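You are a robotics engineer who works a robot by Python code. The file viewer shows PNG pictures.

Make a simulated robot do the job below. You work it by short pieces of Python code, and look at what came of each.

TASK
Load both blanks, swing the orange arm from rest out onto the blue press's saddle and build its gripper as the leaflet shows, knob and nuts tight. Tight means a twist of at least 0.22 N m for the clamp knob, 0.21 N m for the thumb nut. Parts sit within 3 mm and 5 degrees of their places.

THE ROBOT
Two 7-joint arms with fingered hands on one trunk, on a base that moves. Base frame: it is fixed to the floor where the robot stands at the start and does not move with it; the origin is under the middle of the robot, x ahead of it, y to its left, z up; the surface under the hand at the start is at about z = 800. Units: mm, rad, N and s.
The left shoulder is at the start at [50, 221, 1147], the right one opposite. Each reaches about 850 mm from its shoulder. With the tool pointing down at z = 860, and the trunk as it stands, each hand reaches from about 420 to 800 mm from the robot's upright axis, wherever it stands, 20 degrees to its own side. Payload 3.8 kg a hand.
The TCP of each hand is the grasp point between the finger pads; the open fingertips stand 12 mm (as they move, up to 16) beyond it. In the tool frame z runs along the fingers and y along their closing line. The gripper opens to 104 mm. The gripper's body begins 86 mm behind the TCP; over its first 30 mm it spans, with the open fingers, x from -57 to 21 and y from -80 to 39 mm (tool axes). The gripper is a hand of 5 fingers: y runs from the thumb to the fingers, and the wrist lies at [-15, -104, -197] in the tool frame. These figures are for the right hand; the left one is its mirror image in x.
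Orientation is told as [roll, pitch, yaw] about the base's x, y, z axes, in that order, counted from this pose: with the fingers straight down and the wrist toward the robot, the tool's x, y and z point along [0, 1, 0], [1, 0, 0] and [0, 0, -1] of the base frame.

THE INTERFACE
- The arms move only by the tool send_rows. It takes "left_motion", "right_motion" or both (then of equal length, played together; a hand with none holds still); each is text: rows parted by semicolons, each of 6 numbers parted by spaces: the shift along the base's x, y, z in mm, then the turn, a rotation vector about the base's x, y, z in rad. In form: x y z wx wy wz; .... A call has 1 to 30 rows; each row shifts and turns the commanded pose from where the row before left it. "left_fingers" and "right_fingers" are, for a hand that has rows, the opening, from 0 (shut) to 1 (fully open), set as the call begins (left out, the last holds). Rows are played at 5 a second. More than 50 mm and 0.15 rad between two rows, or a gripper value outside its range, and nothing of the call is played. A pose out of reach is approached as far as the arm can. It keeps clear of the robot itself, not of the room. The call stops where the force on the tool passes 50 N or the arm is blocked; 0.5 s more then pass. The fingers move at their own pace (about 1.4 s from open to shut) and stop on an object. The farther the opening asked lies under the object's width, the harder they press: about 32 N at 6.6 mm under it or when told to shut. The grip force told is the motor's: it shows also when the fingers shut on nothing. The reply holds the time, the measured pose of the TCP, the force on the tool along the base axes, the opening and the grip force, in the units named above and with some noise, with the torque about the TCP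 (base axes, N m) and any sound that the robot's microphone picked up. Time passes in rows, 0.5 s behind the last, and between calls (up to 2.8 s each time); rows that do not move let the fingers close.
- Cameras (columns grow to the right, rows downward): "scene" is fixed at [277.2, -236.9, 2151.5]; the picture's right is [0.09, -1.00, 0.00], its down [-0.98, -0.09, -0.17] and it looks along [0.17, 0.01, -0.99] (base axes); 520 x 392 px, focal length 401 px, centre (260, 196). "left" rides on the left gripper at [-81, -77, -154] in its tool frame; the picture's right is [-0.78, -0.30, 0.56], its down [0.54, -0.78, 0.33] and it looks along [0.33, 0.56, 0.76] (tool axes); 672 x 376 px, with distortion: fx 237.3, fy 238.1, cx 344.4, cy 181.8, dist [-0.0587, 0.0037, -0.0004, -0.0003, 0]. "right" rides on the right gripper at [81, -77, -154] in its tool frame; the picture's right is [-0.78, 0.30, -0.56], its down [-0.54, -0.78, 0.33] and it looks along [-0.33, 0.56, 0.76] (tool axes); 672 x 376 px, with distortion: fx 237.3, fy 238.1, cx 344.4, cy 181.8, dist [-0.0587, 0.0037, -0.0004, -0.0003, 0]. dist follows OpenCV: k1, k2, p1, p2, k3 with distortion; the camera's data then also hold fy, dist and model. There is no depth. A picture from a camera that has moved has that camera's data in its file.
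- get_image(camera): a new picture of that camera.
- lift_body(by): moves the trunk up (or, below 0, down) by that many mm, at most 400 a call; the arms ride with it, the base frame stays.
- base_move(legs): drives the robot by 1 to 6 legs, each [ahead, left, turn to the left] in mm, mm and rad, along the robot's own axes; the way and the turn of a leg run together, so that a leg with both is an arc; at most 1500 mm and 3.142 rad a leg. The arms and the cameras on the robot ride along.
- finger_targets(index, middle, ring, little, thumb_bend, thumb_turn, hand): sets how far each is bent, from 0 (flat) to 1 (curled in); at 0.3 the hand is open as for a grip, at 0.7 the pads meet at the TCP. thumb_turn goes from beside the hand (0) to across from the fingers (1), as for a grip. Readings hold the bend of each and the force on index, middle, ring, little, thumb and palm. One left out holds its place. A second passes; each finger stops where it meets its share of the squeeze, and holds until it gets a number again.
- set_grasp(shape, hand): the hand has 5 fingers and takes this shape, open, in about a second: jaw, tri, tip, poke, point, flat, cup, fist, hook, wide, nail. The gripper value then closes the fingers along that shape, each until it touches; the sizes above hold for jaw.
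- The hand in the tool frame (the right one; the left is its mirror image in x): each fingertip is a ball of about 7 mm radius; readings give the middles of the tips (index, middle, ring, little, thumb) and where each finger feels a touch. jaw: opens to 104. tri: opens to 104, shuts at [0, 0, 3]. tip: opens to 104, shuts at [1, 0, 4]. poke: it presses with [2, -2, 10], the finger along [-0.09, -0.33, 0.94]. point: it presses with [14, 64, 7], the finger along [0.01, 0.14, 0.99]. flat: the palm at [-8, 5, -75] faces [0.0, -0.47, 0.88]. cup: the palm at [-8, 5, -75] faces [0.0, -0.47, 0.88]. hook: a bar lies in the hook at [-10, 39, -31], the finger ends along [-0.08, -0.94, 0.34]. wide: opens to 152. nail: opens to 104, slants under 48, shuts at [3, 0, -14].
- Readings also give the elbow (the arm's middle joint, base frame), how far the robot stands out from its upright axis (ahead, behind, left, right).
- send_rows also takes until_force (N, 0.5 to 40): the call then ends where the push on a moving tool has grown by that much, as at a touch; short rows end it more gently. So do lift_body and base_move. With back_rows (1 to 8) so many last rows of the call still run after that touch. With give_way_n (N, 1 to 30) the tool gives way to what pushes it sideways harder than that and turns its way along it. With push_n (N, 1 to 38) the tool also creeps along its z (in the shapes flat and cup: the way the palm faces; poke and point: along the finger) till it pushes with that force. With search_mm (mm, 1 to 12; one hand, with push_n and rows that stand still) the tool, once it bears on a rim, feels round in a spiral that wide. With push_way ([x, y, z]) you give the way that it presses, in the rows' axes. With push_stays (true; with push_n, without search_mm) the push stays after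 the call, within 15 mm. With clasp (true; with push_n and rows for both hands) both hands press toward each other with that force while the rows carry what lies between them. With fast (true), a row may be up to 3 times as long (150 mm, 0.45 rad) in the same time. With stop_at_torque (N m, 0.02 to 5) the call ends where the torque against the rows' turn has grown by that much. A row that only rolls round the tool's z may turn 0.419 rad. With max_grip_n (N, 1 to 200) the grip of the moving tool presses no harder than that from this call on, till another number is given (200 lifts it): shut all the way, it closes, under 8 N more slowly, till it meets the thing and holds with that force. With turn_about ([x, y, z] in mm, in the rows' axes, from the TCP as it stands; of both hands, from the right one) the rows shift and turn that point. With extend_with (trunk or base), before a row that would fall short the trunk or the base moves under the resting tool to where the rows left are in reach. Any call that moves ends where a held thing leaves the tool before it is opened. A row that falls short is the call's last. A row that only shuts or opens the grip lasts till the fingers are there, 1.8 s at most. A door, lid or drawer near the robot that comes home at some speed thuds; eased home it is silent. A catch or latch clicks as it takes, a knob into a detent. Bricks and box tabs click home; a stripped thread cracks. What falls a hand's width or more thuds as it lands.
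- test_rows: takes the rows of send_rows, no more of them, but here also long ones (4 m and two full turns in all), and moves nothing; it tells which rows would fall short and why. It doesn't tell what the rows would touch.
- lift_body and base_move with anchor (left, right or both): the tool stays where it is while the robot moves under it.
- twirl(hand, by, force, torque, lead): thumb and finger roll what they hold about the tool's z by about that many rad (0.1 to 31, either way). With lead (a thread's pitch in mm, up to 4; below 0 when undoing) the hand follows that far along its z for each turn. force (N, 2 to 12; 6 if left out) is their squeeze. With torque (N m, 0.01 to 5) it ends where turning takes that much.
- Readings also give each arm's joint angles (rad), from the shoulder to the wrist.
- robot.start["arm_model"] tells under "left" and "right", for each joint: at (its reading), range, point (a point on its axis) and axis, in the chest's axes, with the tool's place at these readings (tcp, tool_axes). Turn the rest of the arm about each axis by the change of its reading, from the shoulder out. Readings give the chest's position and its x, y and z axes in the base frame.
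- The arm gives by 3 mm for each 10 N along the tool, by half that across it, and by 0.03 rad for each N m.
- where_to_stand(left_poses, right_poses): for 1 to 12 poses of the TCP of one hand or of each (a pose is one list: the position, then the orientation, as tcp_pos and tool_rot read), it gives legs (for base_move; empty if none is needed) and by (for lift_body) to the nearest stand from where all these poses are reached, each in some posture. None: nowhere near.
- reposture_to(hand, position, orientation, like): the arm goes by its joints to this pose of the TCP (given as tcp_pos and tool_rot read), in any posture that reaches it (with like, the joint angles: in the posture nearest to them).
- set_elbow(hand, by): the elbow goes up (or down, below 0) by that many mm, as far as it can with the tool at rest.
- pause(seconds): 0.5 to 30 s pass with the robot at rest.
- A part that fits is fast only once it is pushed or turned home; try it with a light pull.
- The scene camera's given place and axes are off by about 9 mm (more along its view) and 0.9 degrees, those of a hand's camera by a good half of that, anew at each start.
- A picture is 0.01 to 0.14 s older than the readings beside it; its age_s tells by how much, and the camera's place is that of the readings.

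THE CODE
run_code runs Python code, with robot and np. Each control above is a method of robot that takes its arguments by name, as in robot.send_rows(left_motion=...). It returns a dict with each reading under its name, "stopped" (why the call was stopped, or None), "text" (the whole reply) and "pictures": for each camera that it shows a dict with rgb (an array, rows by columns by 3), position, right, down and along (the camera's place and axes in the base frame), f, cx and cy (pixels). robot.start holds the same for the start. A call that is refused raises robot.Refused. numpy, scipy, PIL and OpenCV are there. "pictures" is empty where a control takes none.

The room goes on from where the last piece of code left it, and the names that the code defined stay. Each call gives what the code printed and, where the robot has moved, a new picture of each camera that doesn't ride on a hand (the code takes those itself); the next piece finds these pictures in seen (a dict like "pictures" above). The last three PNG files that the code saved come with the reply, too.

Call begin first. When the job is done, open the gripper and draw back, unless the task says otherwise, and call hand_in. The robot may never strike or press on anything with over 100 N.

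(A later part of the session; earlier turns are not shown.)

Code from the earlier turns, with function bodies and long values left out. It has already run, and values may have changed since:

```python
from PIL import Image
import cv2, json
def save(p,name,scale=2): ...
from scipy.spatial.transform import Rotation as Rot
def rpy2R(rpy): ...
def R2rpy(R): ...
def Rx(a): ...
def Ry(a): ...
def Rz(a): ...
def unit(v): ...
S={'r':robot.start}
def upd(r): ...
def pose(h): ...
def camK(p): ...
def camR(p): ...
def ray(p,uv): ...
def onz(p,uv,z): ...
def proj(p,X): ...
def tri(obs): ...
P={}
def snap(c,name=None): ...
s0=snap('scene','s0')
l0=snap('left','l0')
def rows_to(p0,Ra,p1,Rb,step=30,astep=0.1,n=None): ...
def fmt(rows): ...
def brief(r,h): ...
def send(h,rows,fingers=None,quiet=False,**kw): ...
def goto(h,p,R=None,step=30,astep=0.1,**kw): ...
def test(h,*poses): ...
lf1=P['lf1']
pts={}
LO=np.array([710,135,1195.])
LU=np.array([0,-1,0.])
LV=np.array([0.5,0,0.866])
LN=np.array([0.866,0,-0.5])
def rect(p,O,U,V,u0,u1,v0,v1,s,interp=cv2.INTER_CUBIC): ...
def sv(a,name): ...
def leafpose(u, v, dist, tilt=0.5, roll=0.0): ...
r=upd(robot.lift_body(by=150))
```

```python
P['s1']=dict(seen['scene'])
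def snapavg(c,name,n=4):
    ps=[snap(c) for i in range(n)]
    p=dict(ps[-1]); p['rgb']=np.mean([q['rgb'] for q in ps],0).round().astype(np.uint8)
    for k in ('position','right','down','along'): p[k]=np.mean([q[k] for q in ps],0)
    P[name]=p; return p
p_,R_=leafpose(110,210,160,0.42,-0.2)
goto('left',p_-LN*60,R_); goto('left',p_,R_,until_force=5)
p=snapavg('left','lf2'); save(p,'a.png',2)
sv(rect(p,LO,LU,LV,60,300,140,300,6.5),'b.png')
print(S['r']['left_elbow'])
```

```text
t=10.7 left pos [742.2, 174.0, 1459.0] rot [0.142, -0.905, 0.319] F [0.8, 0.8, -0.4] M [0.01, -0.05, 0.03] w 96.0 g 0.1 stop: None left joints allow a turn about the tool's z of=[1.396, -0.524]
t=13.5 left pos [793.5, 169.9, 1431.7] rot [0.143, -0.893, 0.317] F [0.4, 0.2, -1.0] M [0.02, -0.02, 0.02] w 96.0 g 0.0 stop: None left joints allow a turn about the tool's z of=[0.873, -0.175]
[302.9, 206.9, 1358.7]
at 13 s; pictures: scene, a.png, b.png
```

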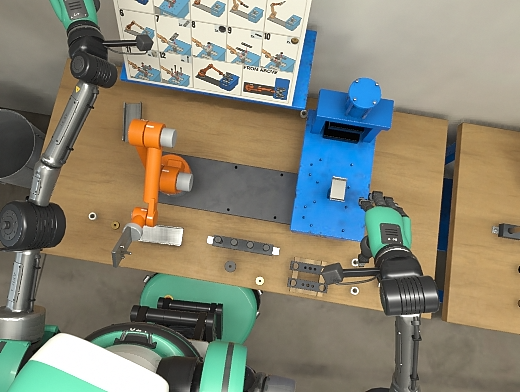

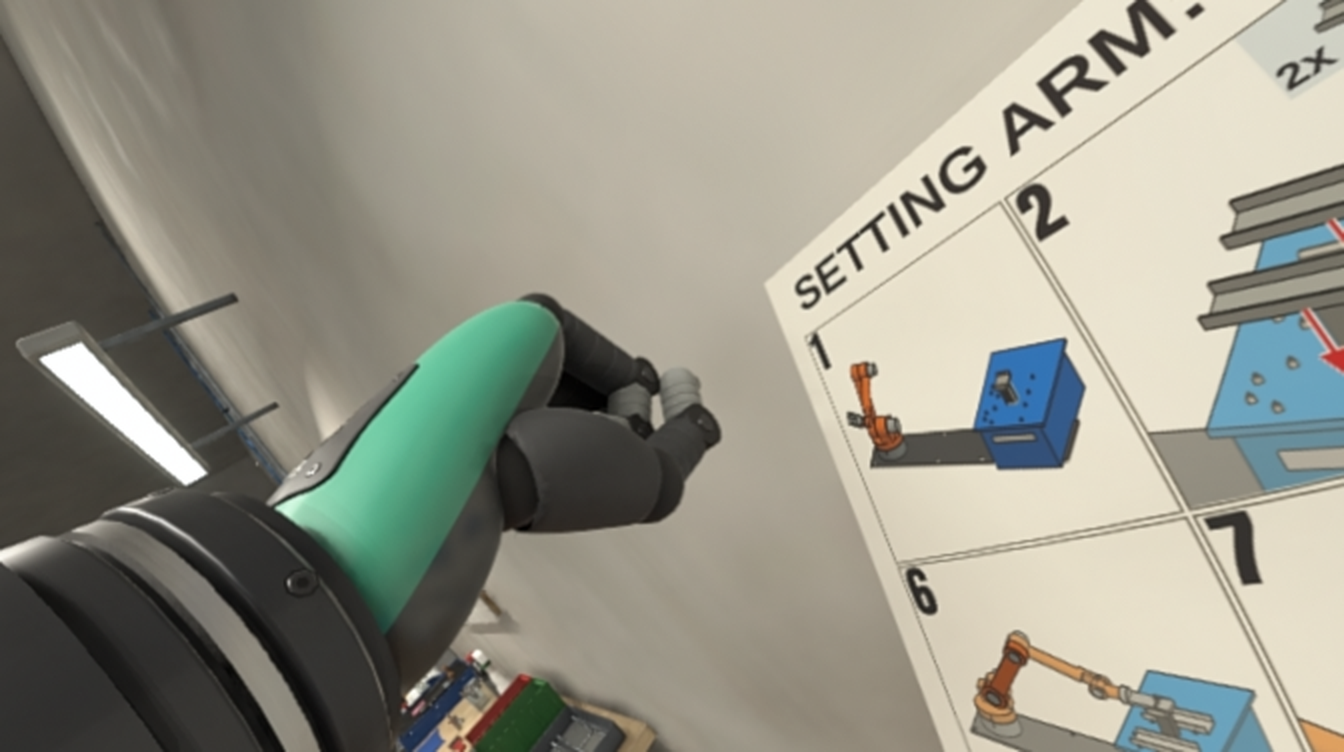

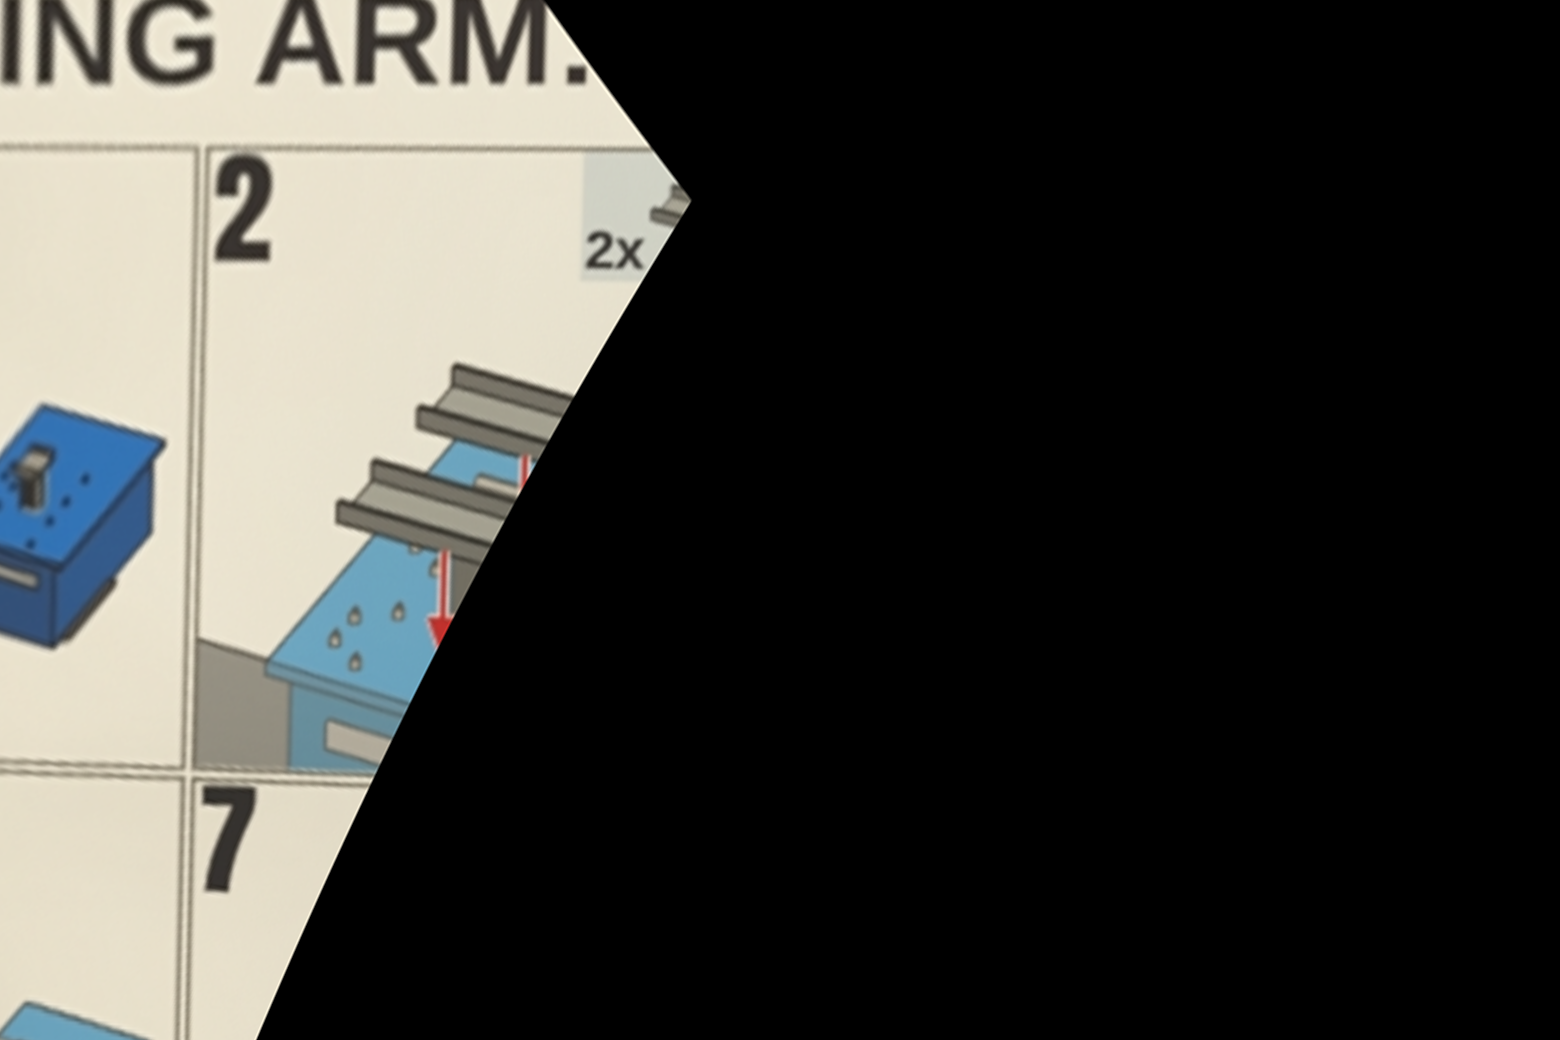

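```python
def leafshot(u,v,name,dist=182,tilt=0.12,roll=0.0):
    p_,R_=leafpose(u,v,dist,tilt,roll)
    p0,Ra=pose('left')
    t=robot.test_rows(left_motion=fmt(rows_to(p0,Ra,p_-LN*30,R_,n=1)+rows_to(p_-LN*30,R_,p_,R_,n=1)))['text'].split('\n')[0]
    if 'every row' not in t: print(t); return None
    goto('left',p0-LN*30,Ra,quiet=True)
    goto('left',p_-LN*30,R_,quiet=True); goto('left',p_,R_,until_force=5)
    return snapavg('left',name)
p=leafshot(170,190,'lf3')
if p is not None:
    save(p,'a.png',2); sv(rect(p,LO,LU,LV,70,290,95,280,7),'b.png')
p=leafshot(150,80,'lf4')
if p is not None:
    sv(rect(p,LO,LU,LV,0,280,0,190,6),'c.png')
```

```text
t=18.3 left pos [808.4, 62.8, 1424.9] rot [0.125, -0.929, -0.01] F [-0.3, 0.0, -0.1] M [0.03, 0.02, -0.02] w 96.0 g 0.1 stop: None left joints allow a turn about the tool's z of=[0.349, -0.175]
t=21.9 left pos [753.0, 85.0, 1328.9] rot [0.122, -0.923, 0.002] F [0.7, -0.1, -0.3] M [-0.02, 0.0, 0.01] w 96.0 g 0.1 stop: None left joints allow a turn about the tool's z of=[1.745, -1.222]
at 22 s; pictures: scene, a.png, b.png, c.png
```

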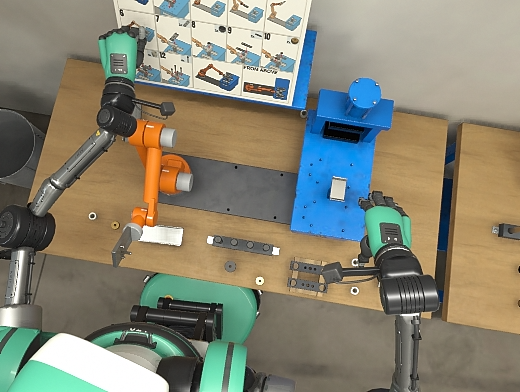

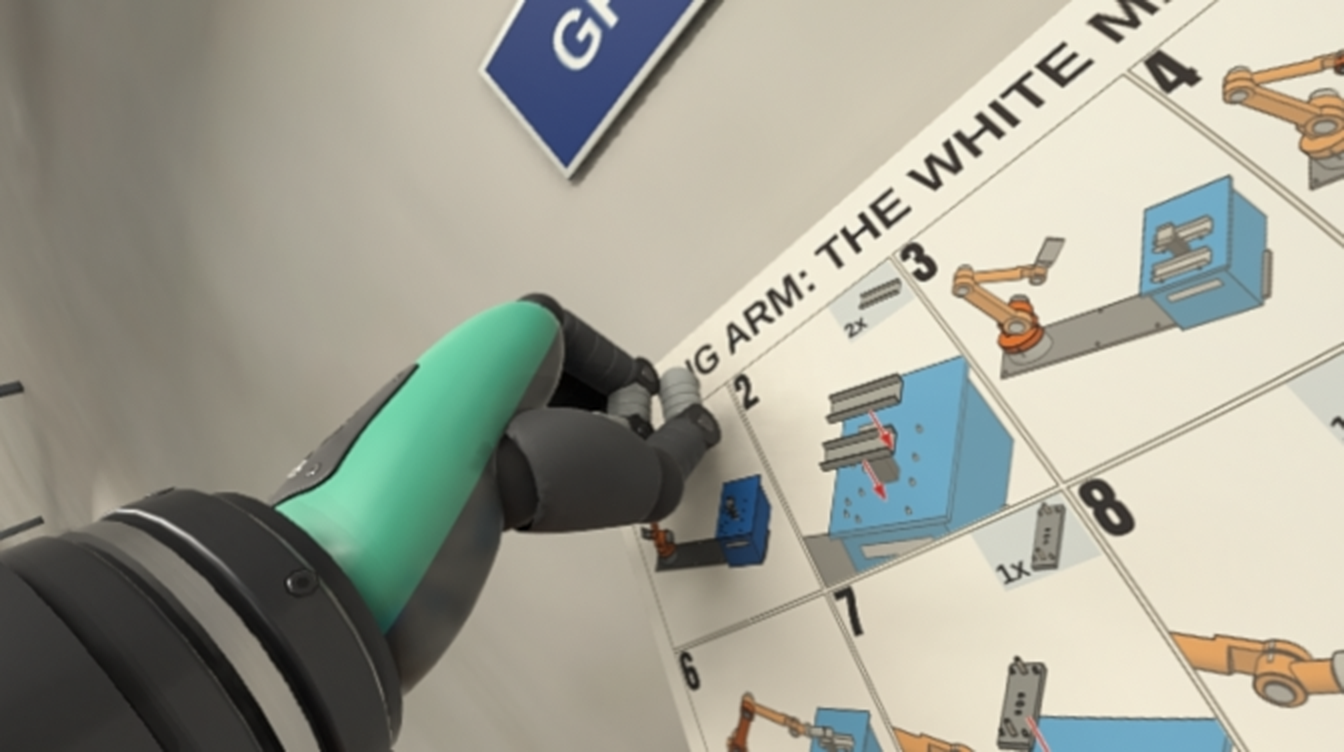

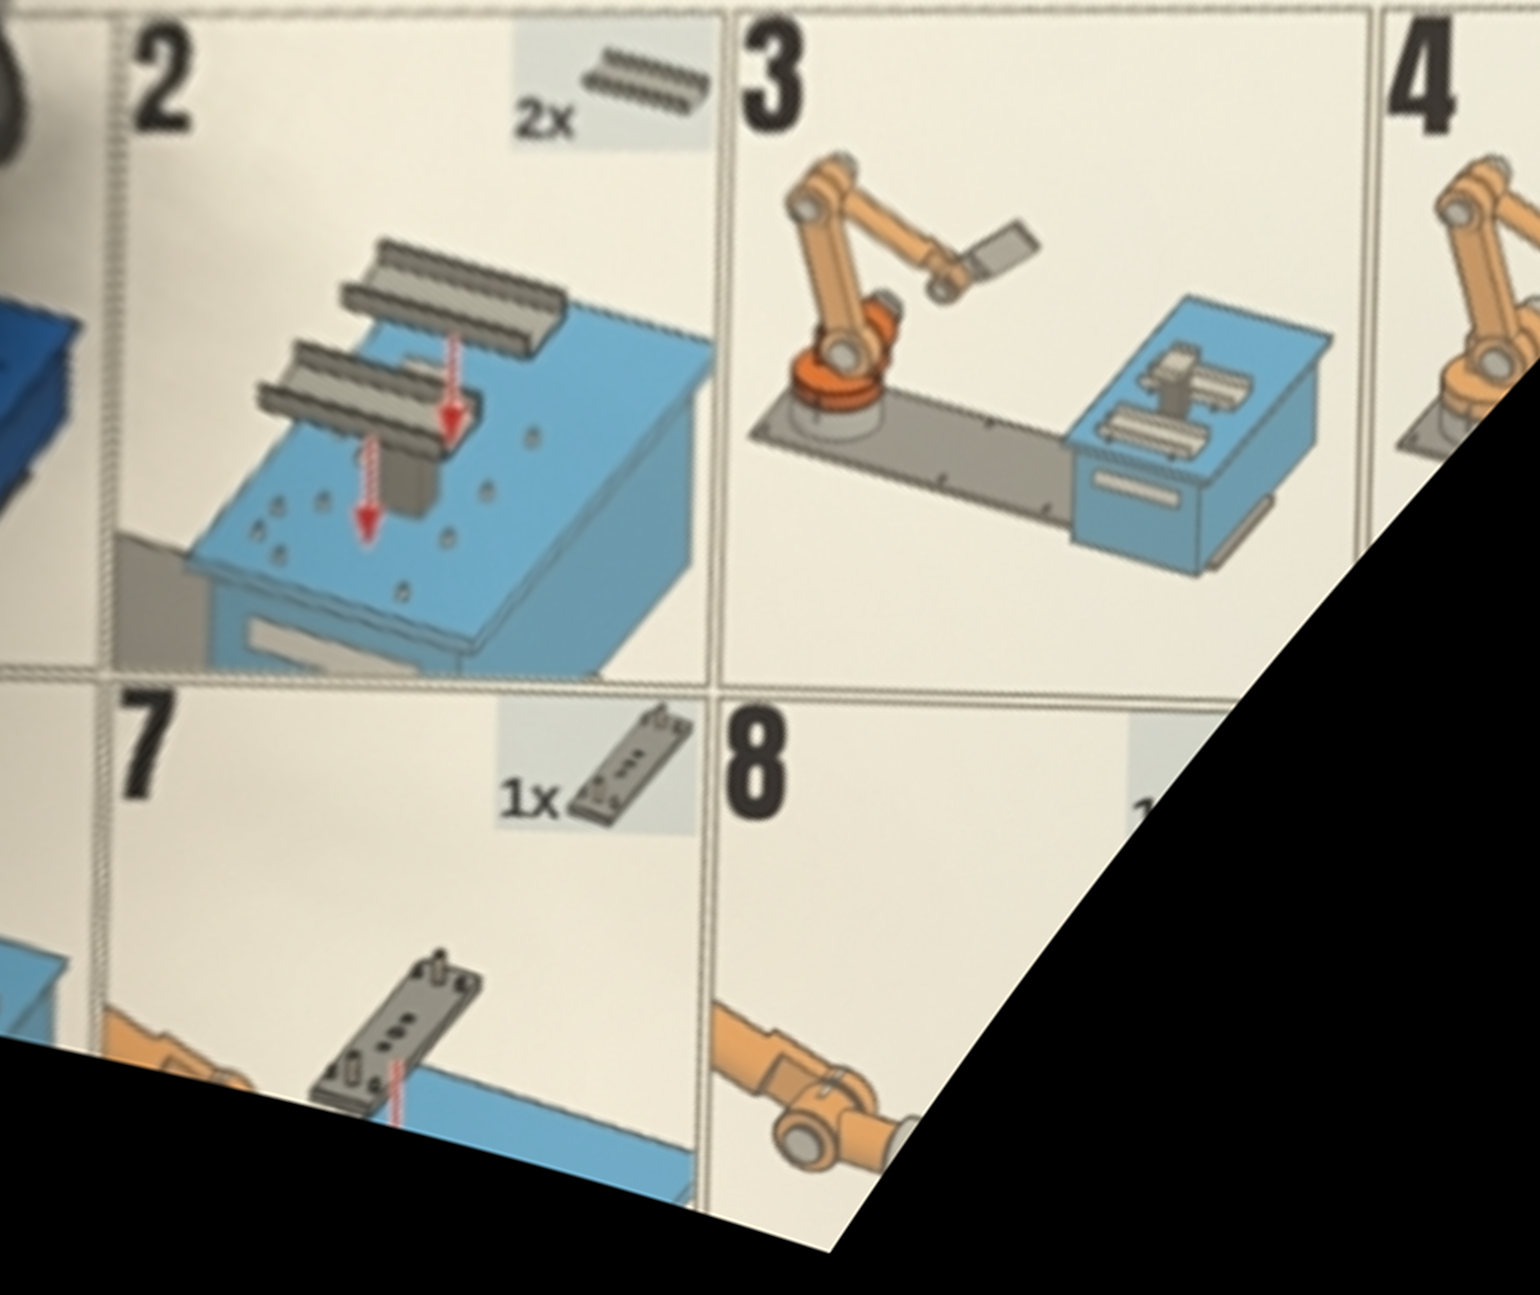

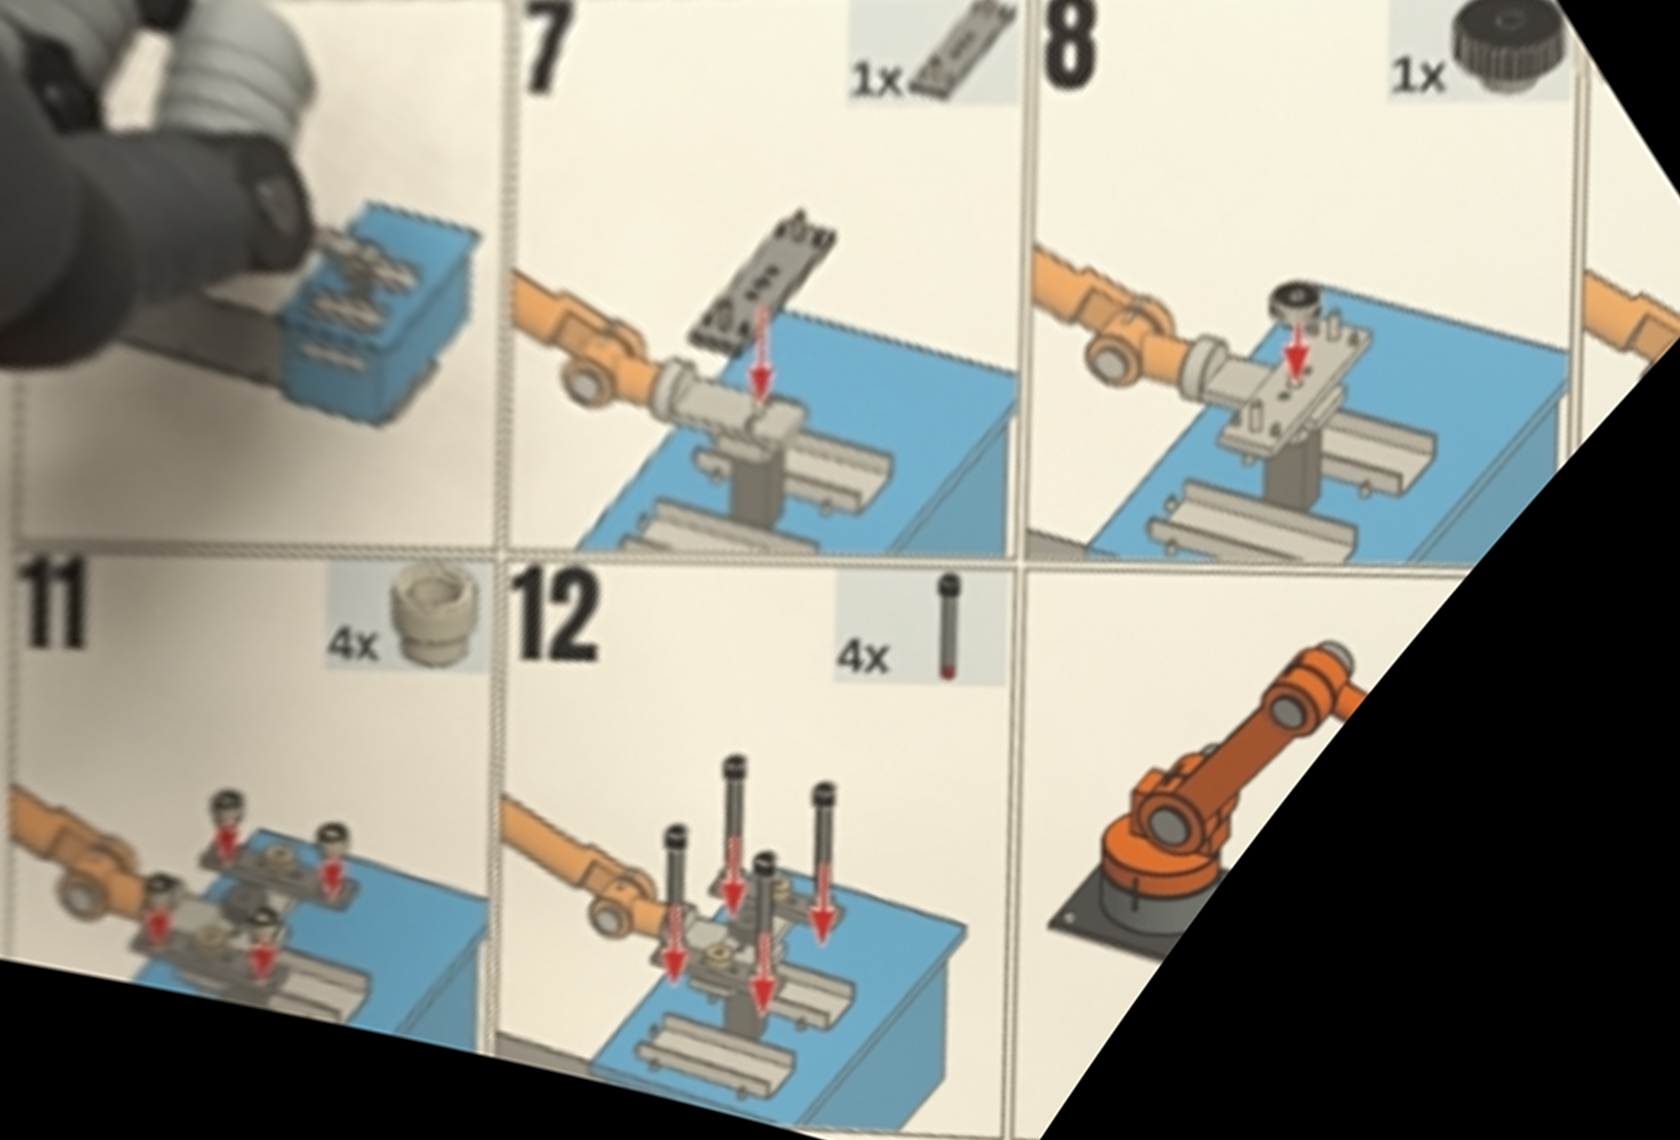

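```python
def trylf(u,v,name):
    for dist,tilt,roll in [(182,0.12,0),(182,0.12,-0.3),(200,0,-0.3),(220,0,0),(220,-0.15,-0.3),(250,-0.2,-0.3),(280,-0.2,0)]:
        p=leafshot(u,v,name,dist,tilt,roll)
        if p is not None: print(dist,tilt,roll); return p
p=trylf(350,40,'lf5')
if p is not None: sv(rect(p,LO,LU,LV,170,440,0,180,6),'a.png')
p=trylf(350,120,'lf6')
if p is not None: sv(rect(p,LO,LU,LV,240,440,80,280,7),'b.png')
p=trylf(260,30,'lf7')
if p is not None: sv(rect(p,LO,LU,LV,160,360,0,140,7),'c.png')
```

```text
t=26.3 left pos [733.3, -115.7, 1295.7] rot [0.121, -0.925, -0.001] F [-0.4, -0.6, 0.1] M [0.03, -0.02, 0.02] w 96.0 g 0.1 stop: None left joints allow a turn about the tool's z of=[1.047, -0.175]
182 0.12 0
left hand would fall short: row 1, 2 (row 1: joint 2 at its end (1 is at the shoulder); short by 11.0 mm and 0.0 rad; no clear posture reaches the last pose from here; it does with the base 100.0 mm ahead and 0.0 to the left; with extend_with the robot looks for a place from which the rows are in reach)
left hand would fall short: row 2 (row 2: joint 2 at its end (1 is at the shoulder); short by 25.0 mm and 0.0 rad; no clear posture reaches the last pose from here; it does with the base 100.0 mm ahead and 0.0 to the left; with extend_with the robot looks for a place from which the rows are in reach)
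left hand would fall short: row 2 (row 2: joint 2 at its end (1 is at the shoulder); short by 11.0 mm and 0.0 rad; no clear posture reaches the last pose from here; it does with the base 100.0 mm ahead and 0.0 to the left; with extend_with the robot looks for a place from which the rows are in reach)
t=29.6 left pos [743.8, -132.2, 1380.5] rot [-0.006, -0.927, 0.006] F [0.9, -0.5, -0.1] M [-0.04, 0.01, -0.01] w 96.0 g 0.0 stop: None left hand out of reach, approached as far as the arm can=row 2 (row 2: joint 2 at its end (1 is at the shoulder); short by 7.0 mm and 0.0 rad) left joints allow a turn about the tool's z of=[0.698, 0.0]
220 0 0
t=34.0 left pos [726.9, -28.5, 1287.8] rot [0.12, -0.925, 0.003] F [0.2, -0.4, 0.0] M [-0.01, -0.04, -0.02] w 96.0 g 0.1 stop: None left joints allow a turn about the tool's z of=[1.047, -0.873]
182 0.12 0
at 34 s; pictures: scene, a.png, b.png, c.png
```

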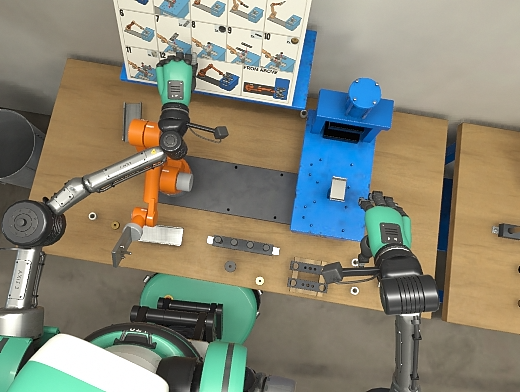

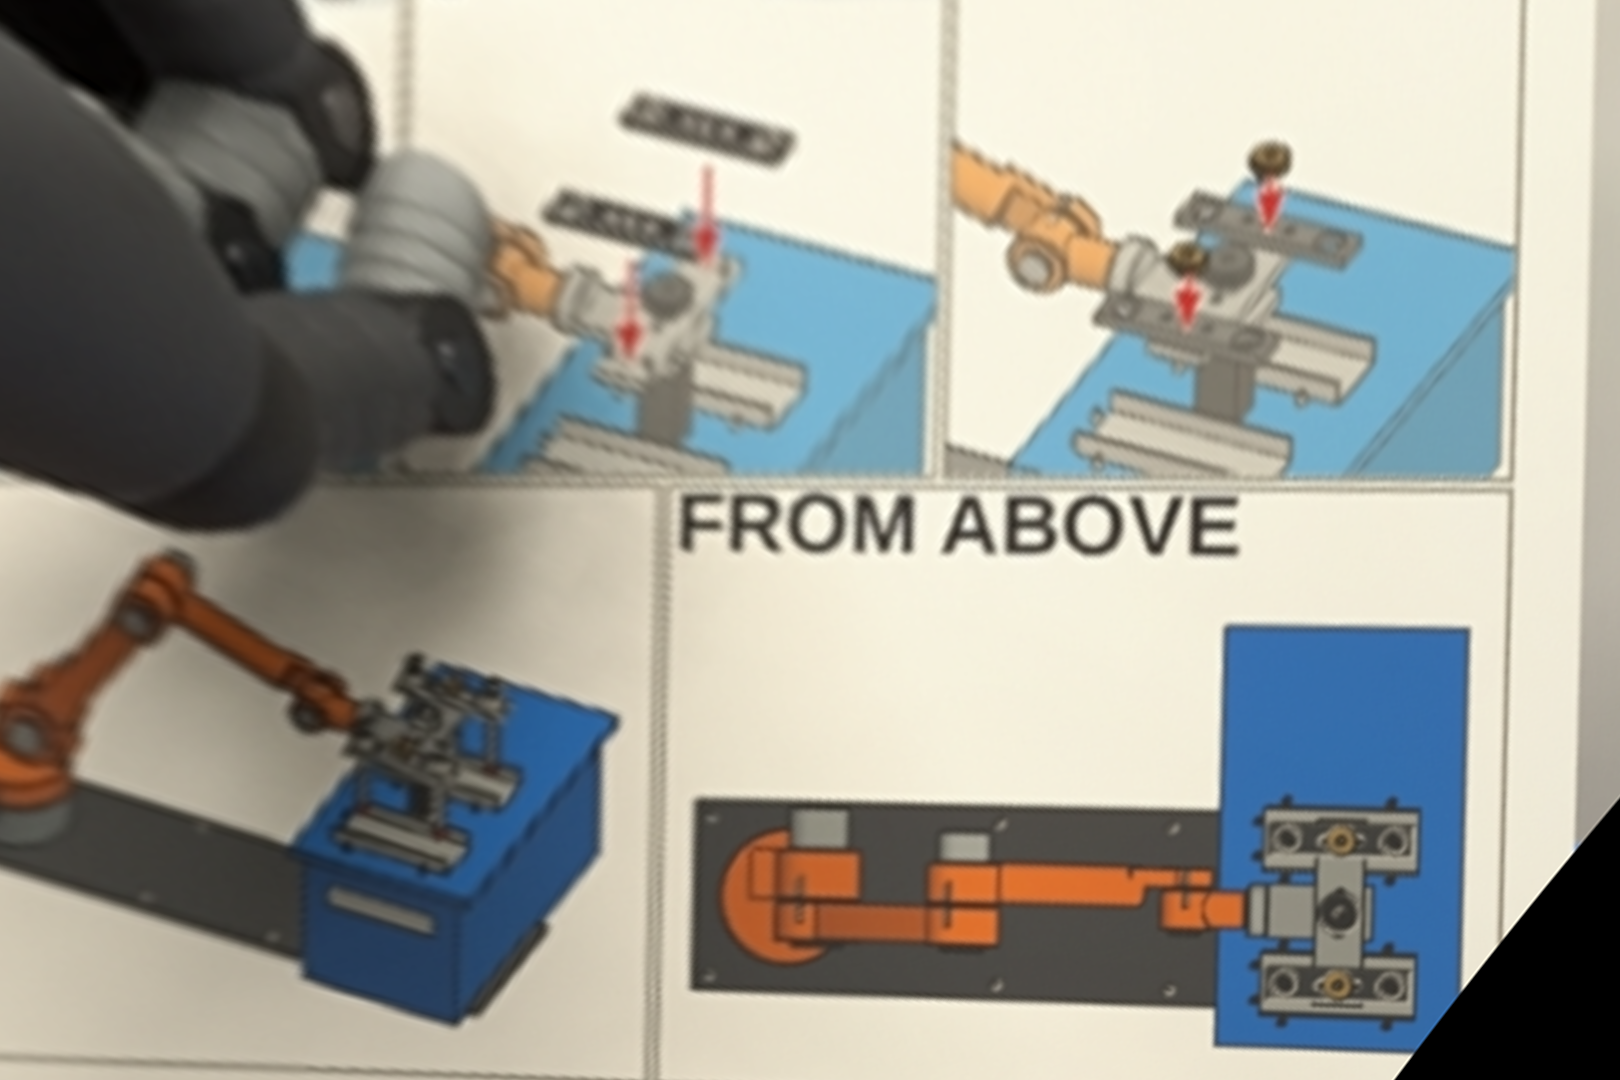

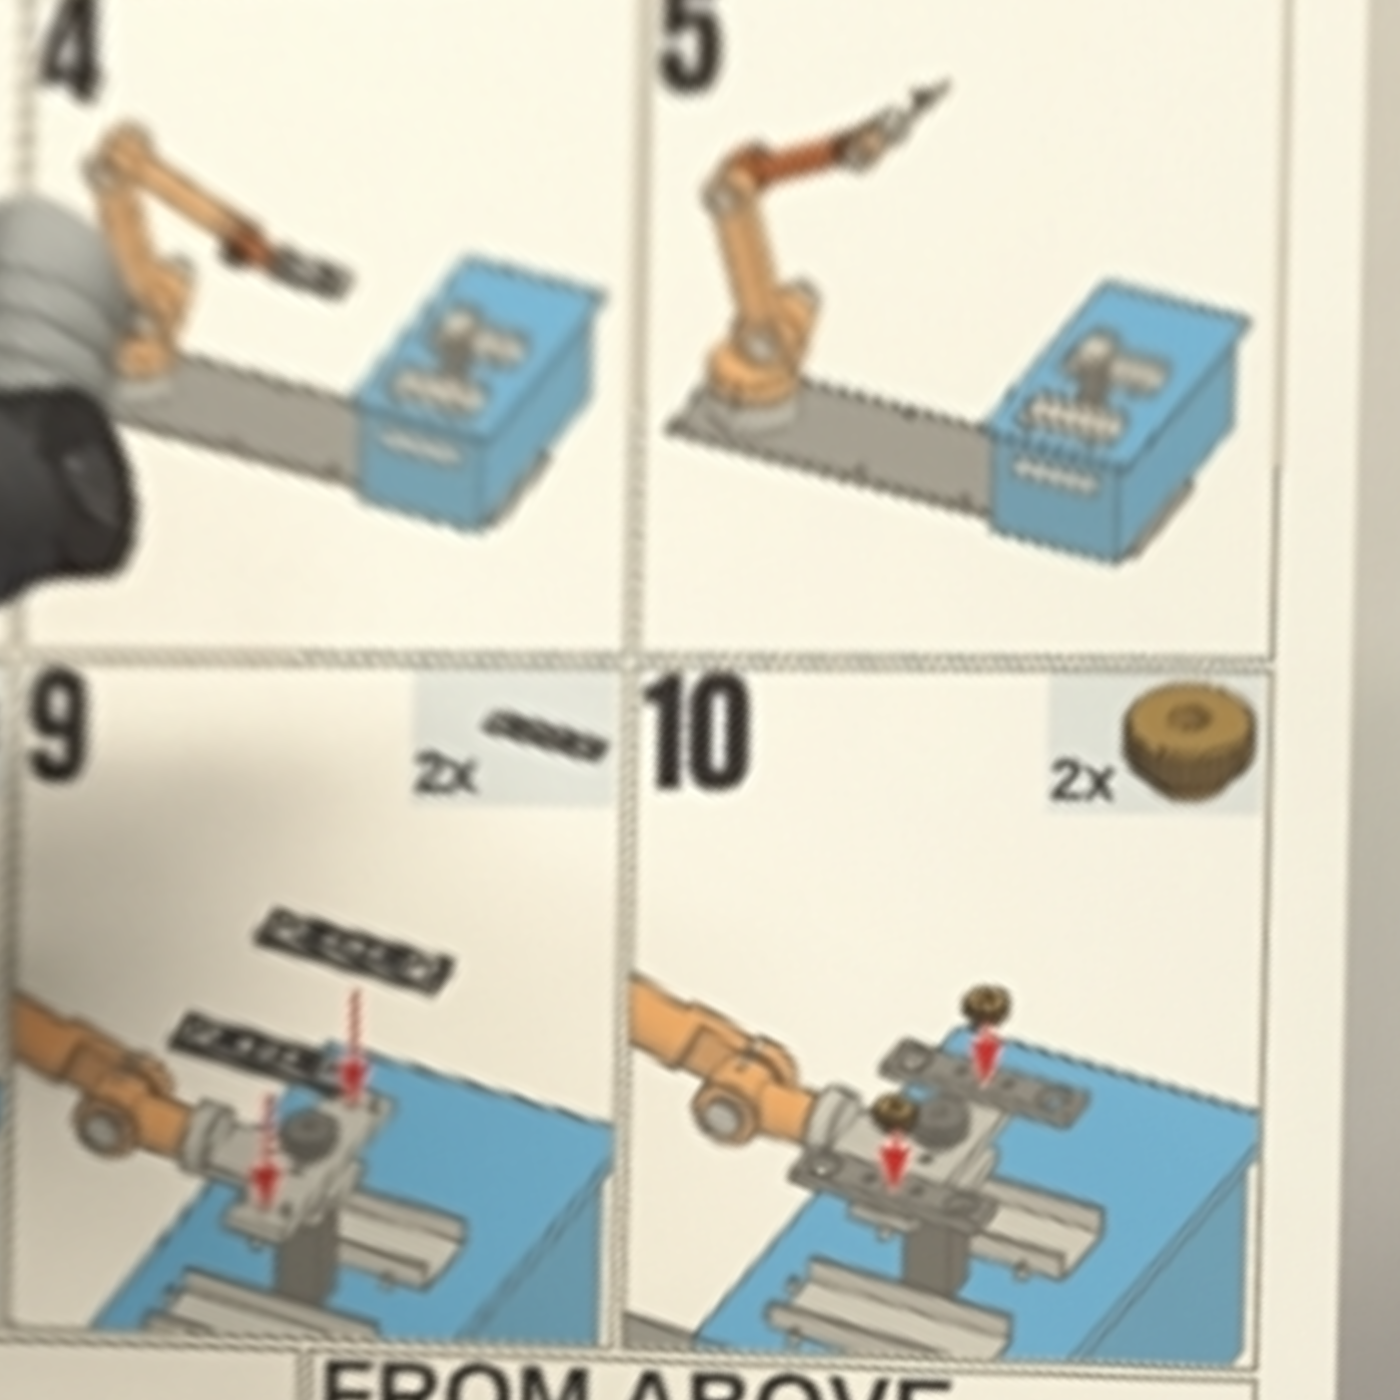

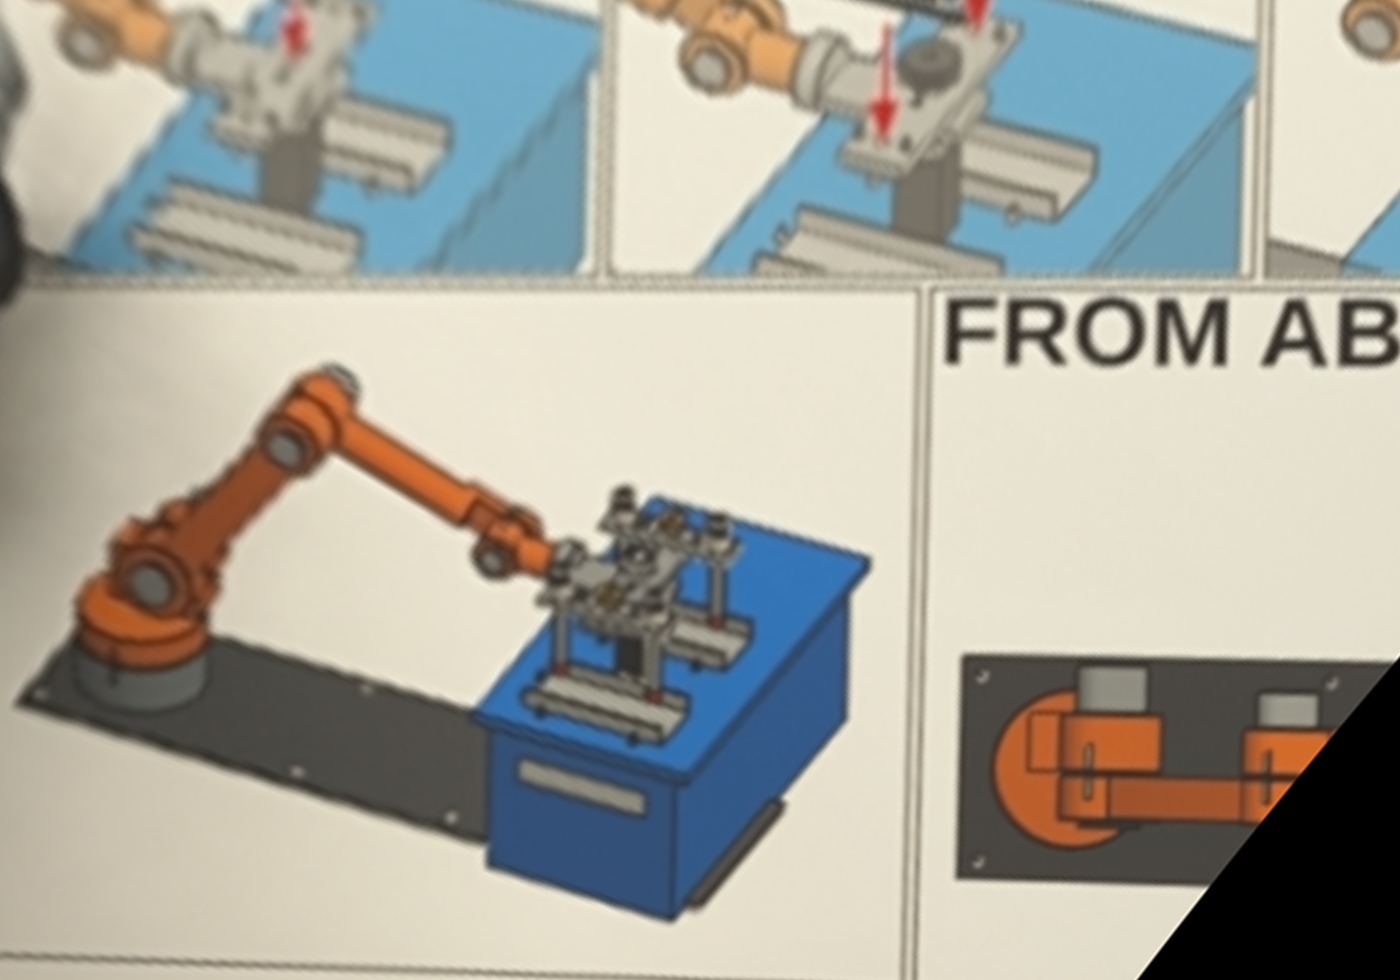

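```python
p0,Ra=pose('left')
goto('left',p0-LN*100,Ra,quiet=True)
def tryshot(h,p,rpy,name,n=3,**kw):
    R=rpy2R(rpy) if len(np.shape(rpy))==1 else rpy
    p0,Ra=pose(h)
    t=robot.test_rows(**{h+'_motion':fmt(rows_to(p0,Ra,p,R,n=1))})['text'].split('\n')[0]
    if 'every row' not in t: print(name,t[:200]); return None
    goto(h,p,R,**kw)
    robot.pause(seconds=0.5)
    print('   elbow',S['r'][h+'_elbow'])
    return snapavg(h,name,n)
p=tryshot('left',[600,-30,1330],[0,-0.2,0],'L1'); save(p,'a.png')
p=tryshot('left',[560,200,1290],[0,0,0],'L2'); save(p,'b.png')
p=tryshot('left',[480,260,1150],[0,0,-0.6],'L3'); 
if p: save(p,'c.png')
```

```text
t=38.9 left pos [597.3, -29.8, 1327.7] rot [0.001, -0.203, 0.0] F [0.6, 0.2, -0.2] M [-0.01, 0.0, -0.02] w 96.0 g 0.1 stop: None left joints allow a turn about the tool's z of=[1.571, -1.047]
   elbow [302.7, 246.1, 1369.7]
t=41.5 left pos [560.1, 199.7, 1291.7] rot [-0.002, 0.001, 0.0] F [-0.5, -0.1, 0.3] M [0.01, -0.01, -0.01] w 96.0 g 0.1 stop: None left joints allow a turn about the tool's z of=[1.745, -1.92]
   elbow [241.8, 407.5, 1332.1]
t=43.9 left pos [480.0, 259.1, 1149.1] rot [-0.002, -0.001, -0.595] F [0.4, 0.1, -0.3] M [0.01, 0.0, 0.01] w 96.0 g 0.1 stop: None left joints allow a turn about the tool's z of=[2.793, -3.142]
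   elbow [122.5, 493.5, 1278.6]
at 44 s; pictures: scene, a.png, b.png, c.png
```

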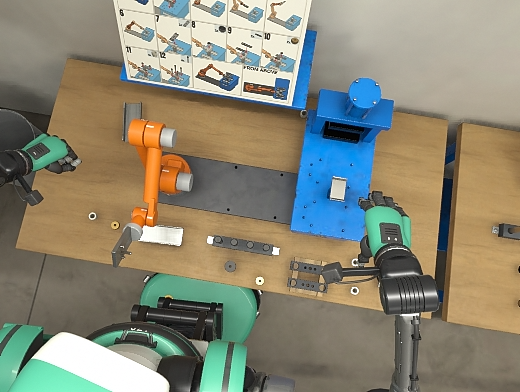

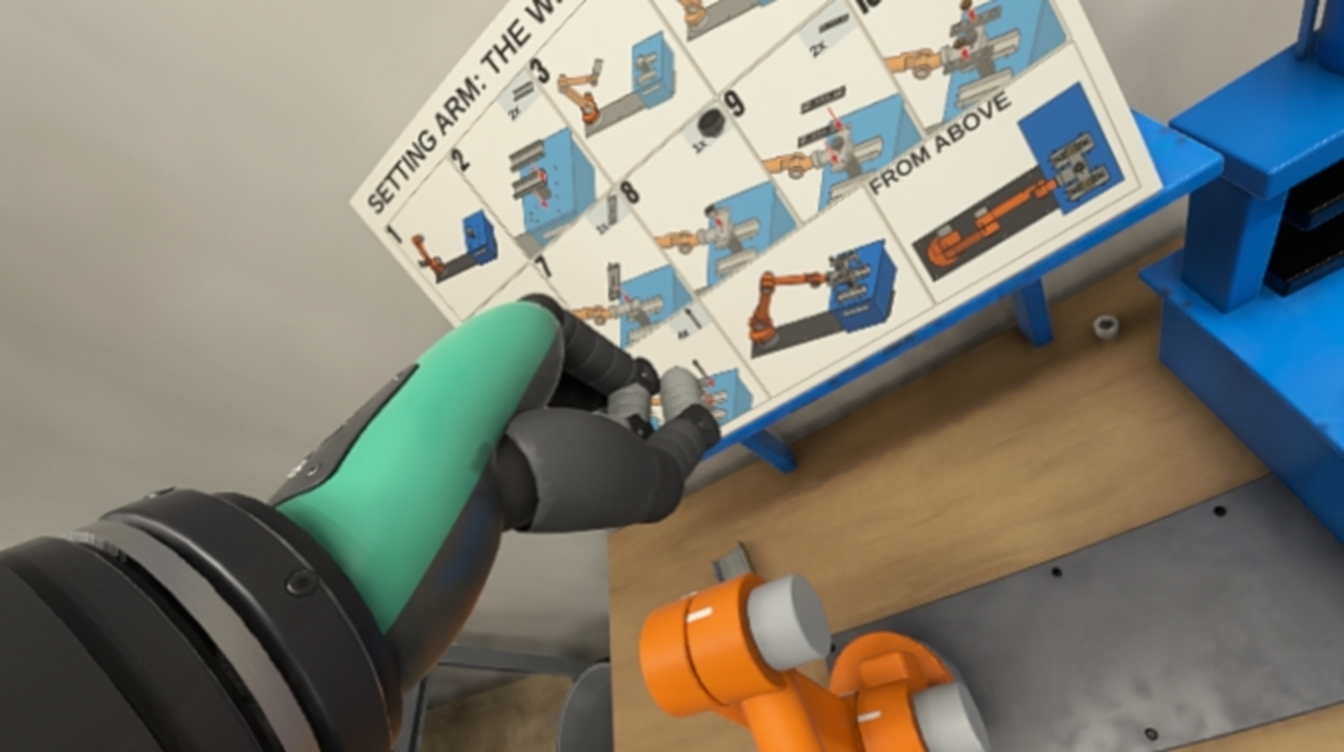

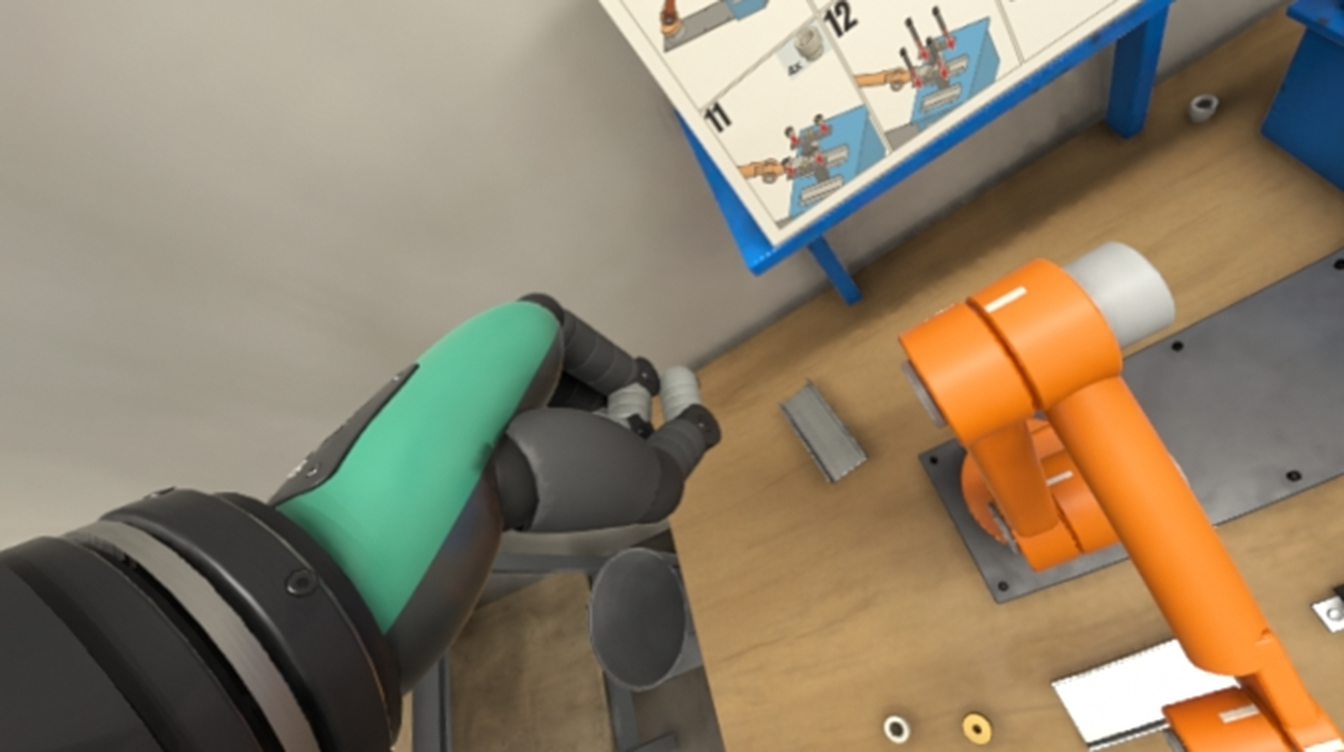

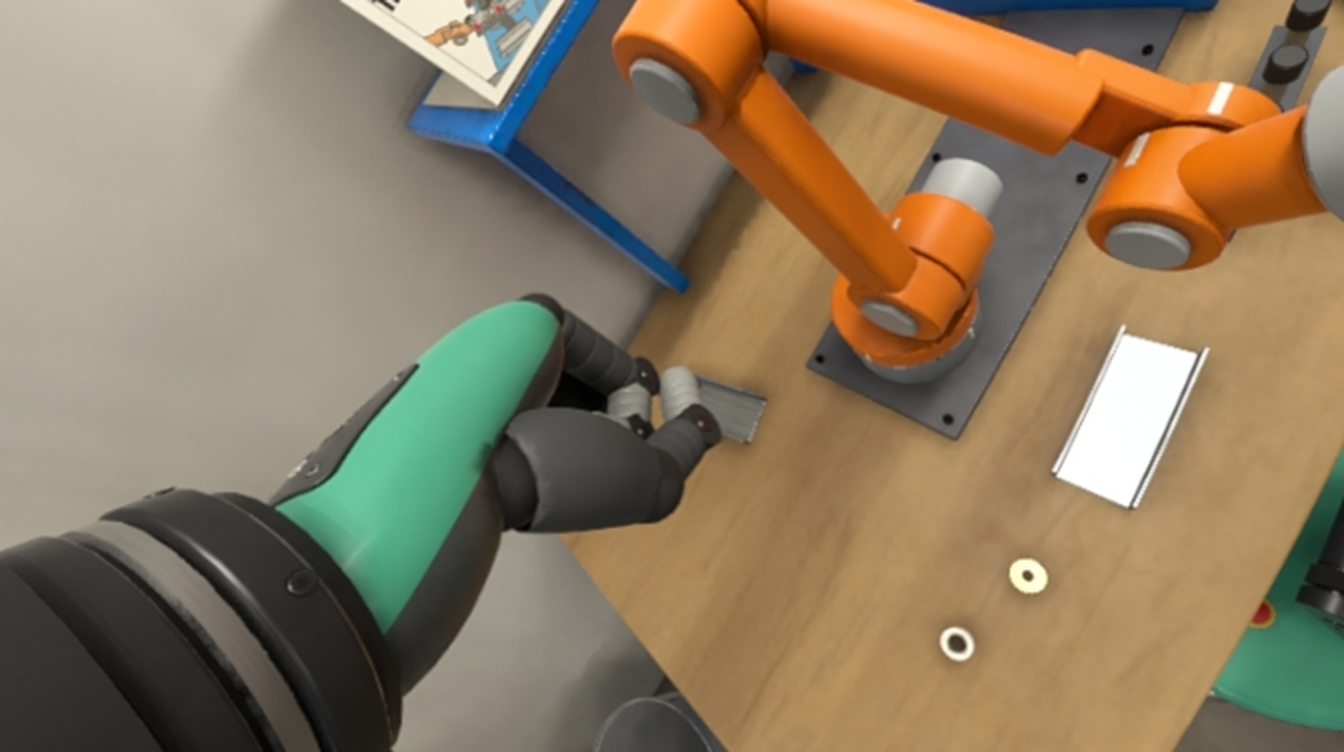

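```python
upd(robot.set_grasp(shape='fist',hand='right'))
p=tryshot('right',[520,-500,1140],[0,0,0],'R1'); 
if p: save(p,'a.png')
p=tryshot('right',[400,-560,1080],[0,0,0],'R2'); 
if p: save(p,'b.png')
p=tryshot('right',[360,-330,1080],[0,0,0.5],'R3'); 
if p: save(p,'c.png')
```

```text
t=48.8 right pos [518.0, -498.3, 1140.5] rot [-0.002, 0.001, 0.004] F [0.1, -0.4, 0.6] M [0.0, -0.01, -0.01] w 0.0 g 0.1 stop: None right joints allow a turn about the tool's z of=[2.269, -1.047]
   elbow [86.3, -494.5, 1381.9]
t=50.7 right pos [399.0, -561.4, 1080.5] rot [0.009, -0.005, -0.006] F [-0.2, -0.3, -0.7] M [0.0, 0.01, 0.02] w 0.0 g 0.0 stop: None right joints allow a turn about the tool's z of=[1.92, -1.571]
   elbow [-5.3, -485.8, 1178.8]
t=53.3 right pos [361.7, -328.8, 1080.0] rot [-0.01, 0.003, 0.497] F [0.6, 1.6, 0.5] M [0.01, 0.04, -0.03] w 0.0 g 0.0 stop: None right joints allow a turn about the tool's z of=[1.571, -3.142]
   elbow [-20.2, -474.5, 1161.9]
at 54 s; pictures: scene, a.png, b.png, c.png
```

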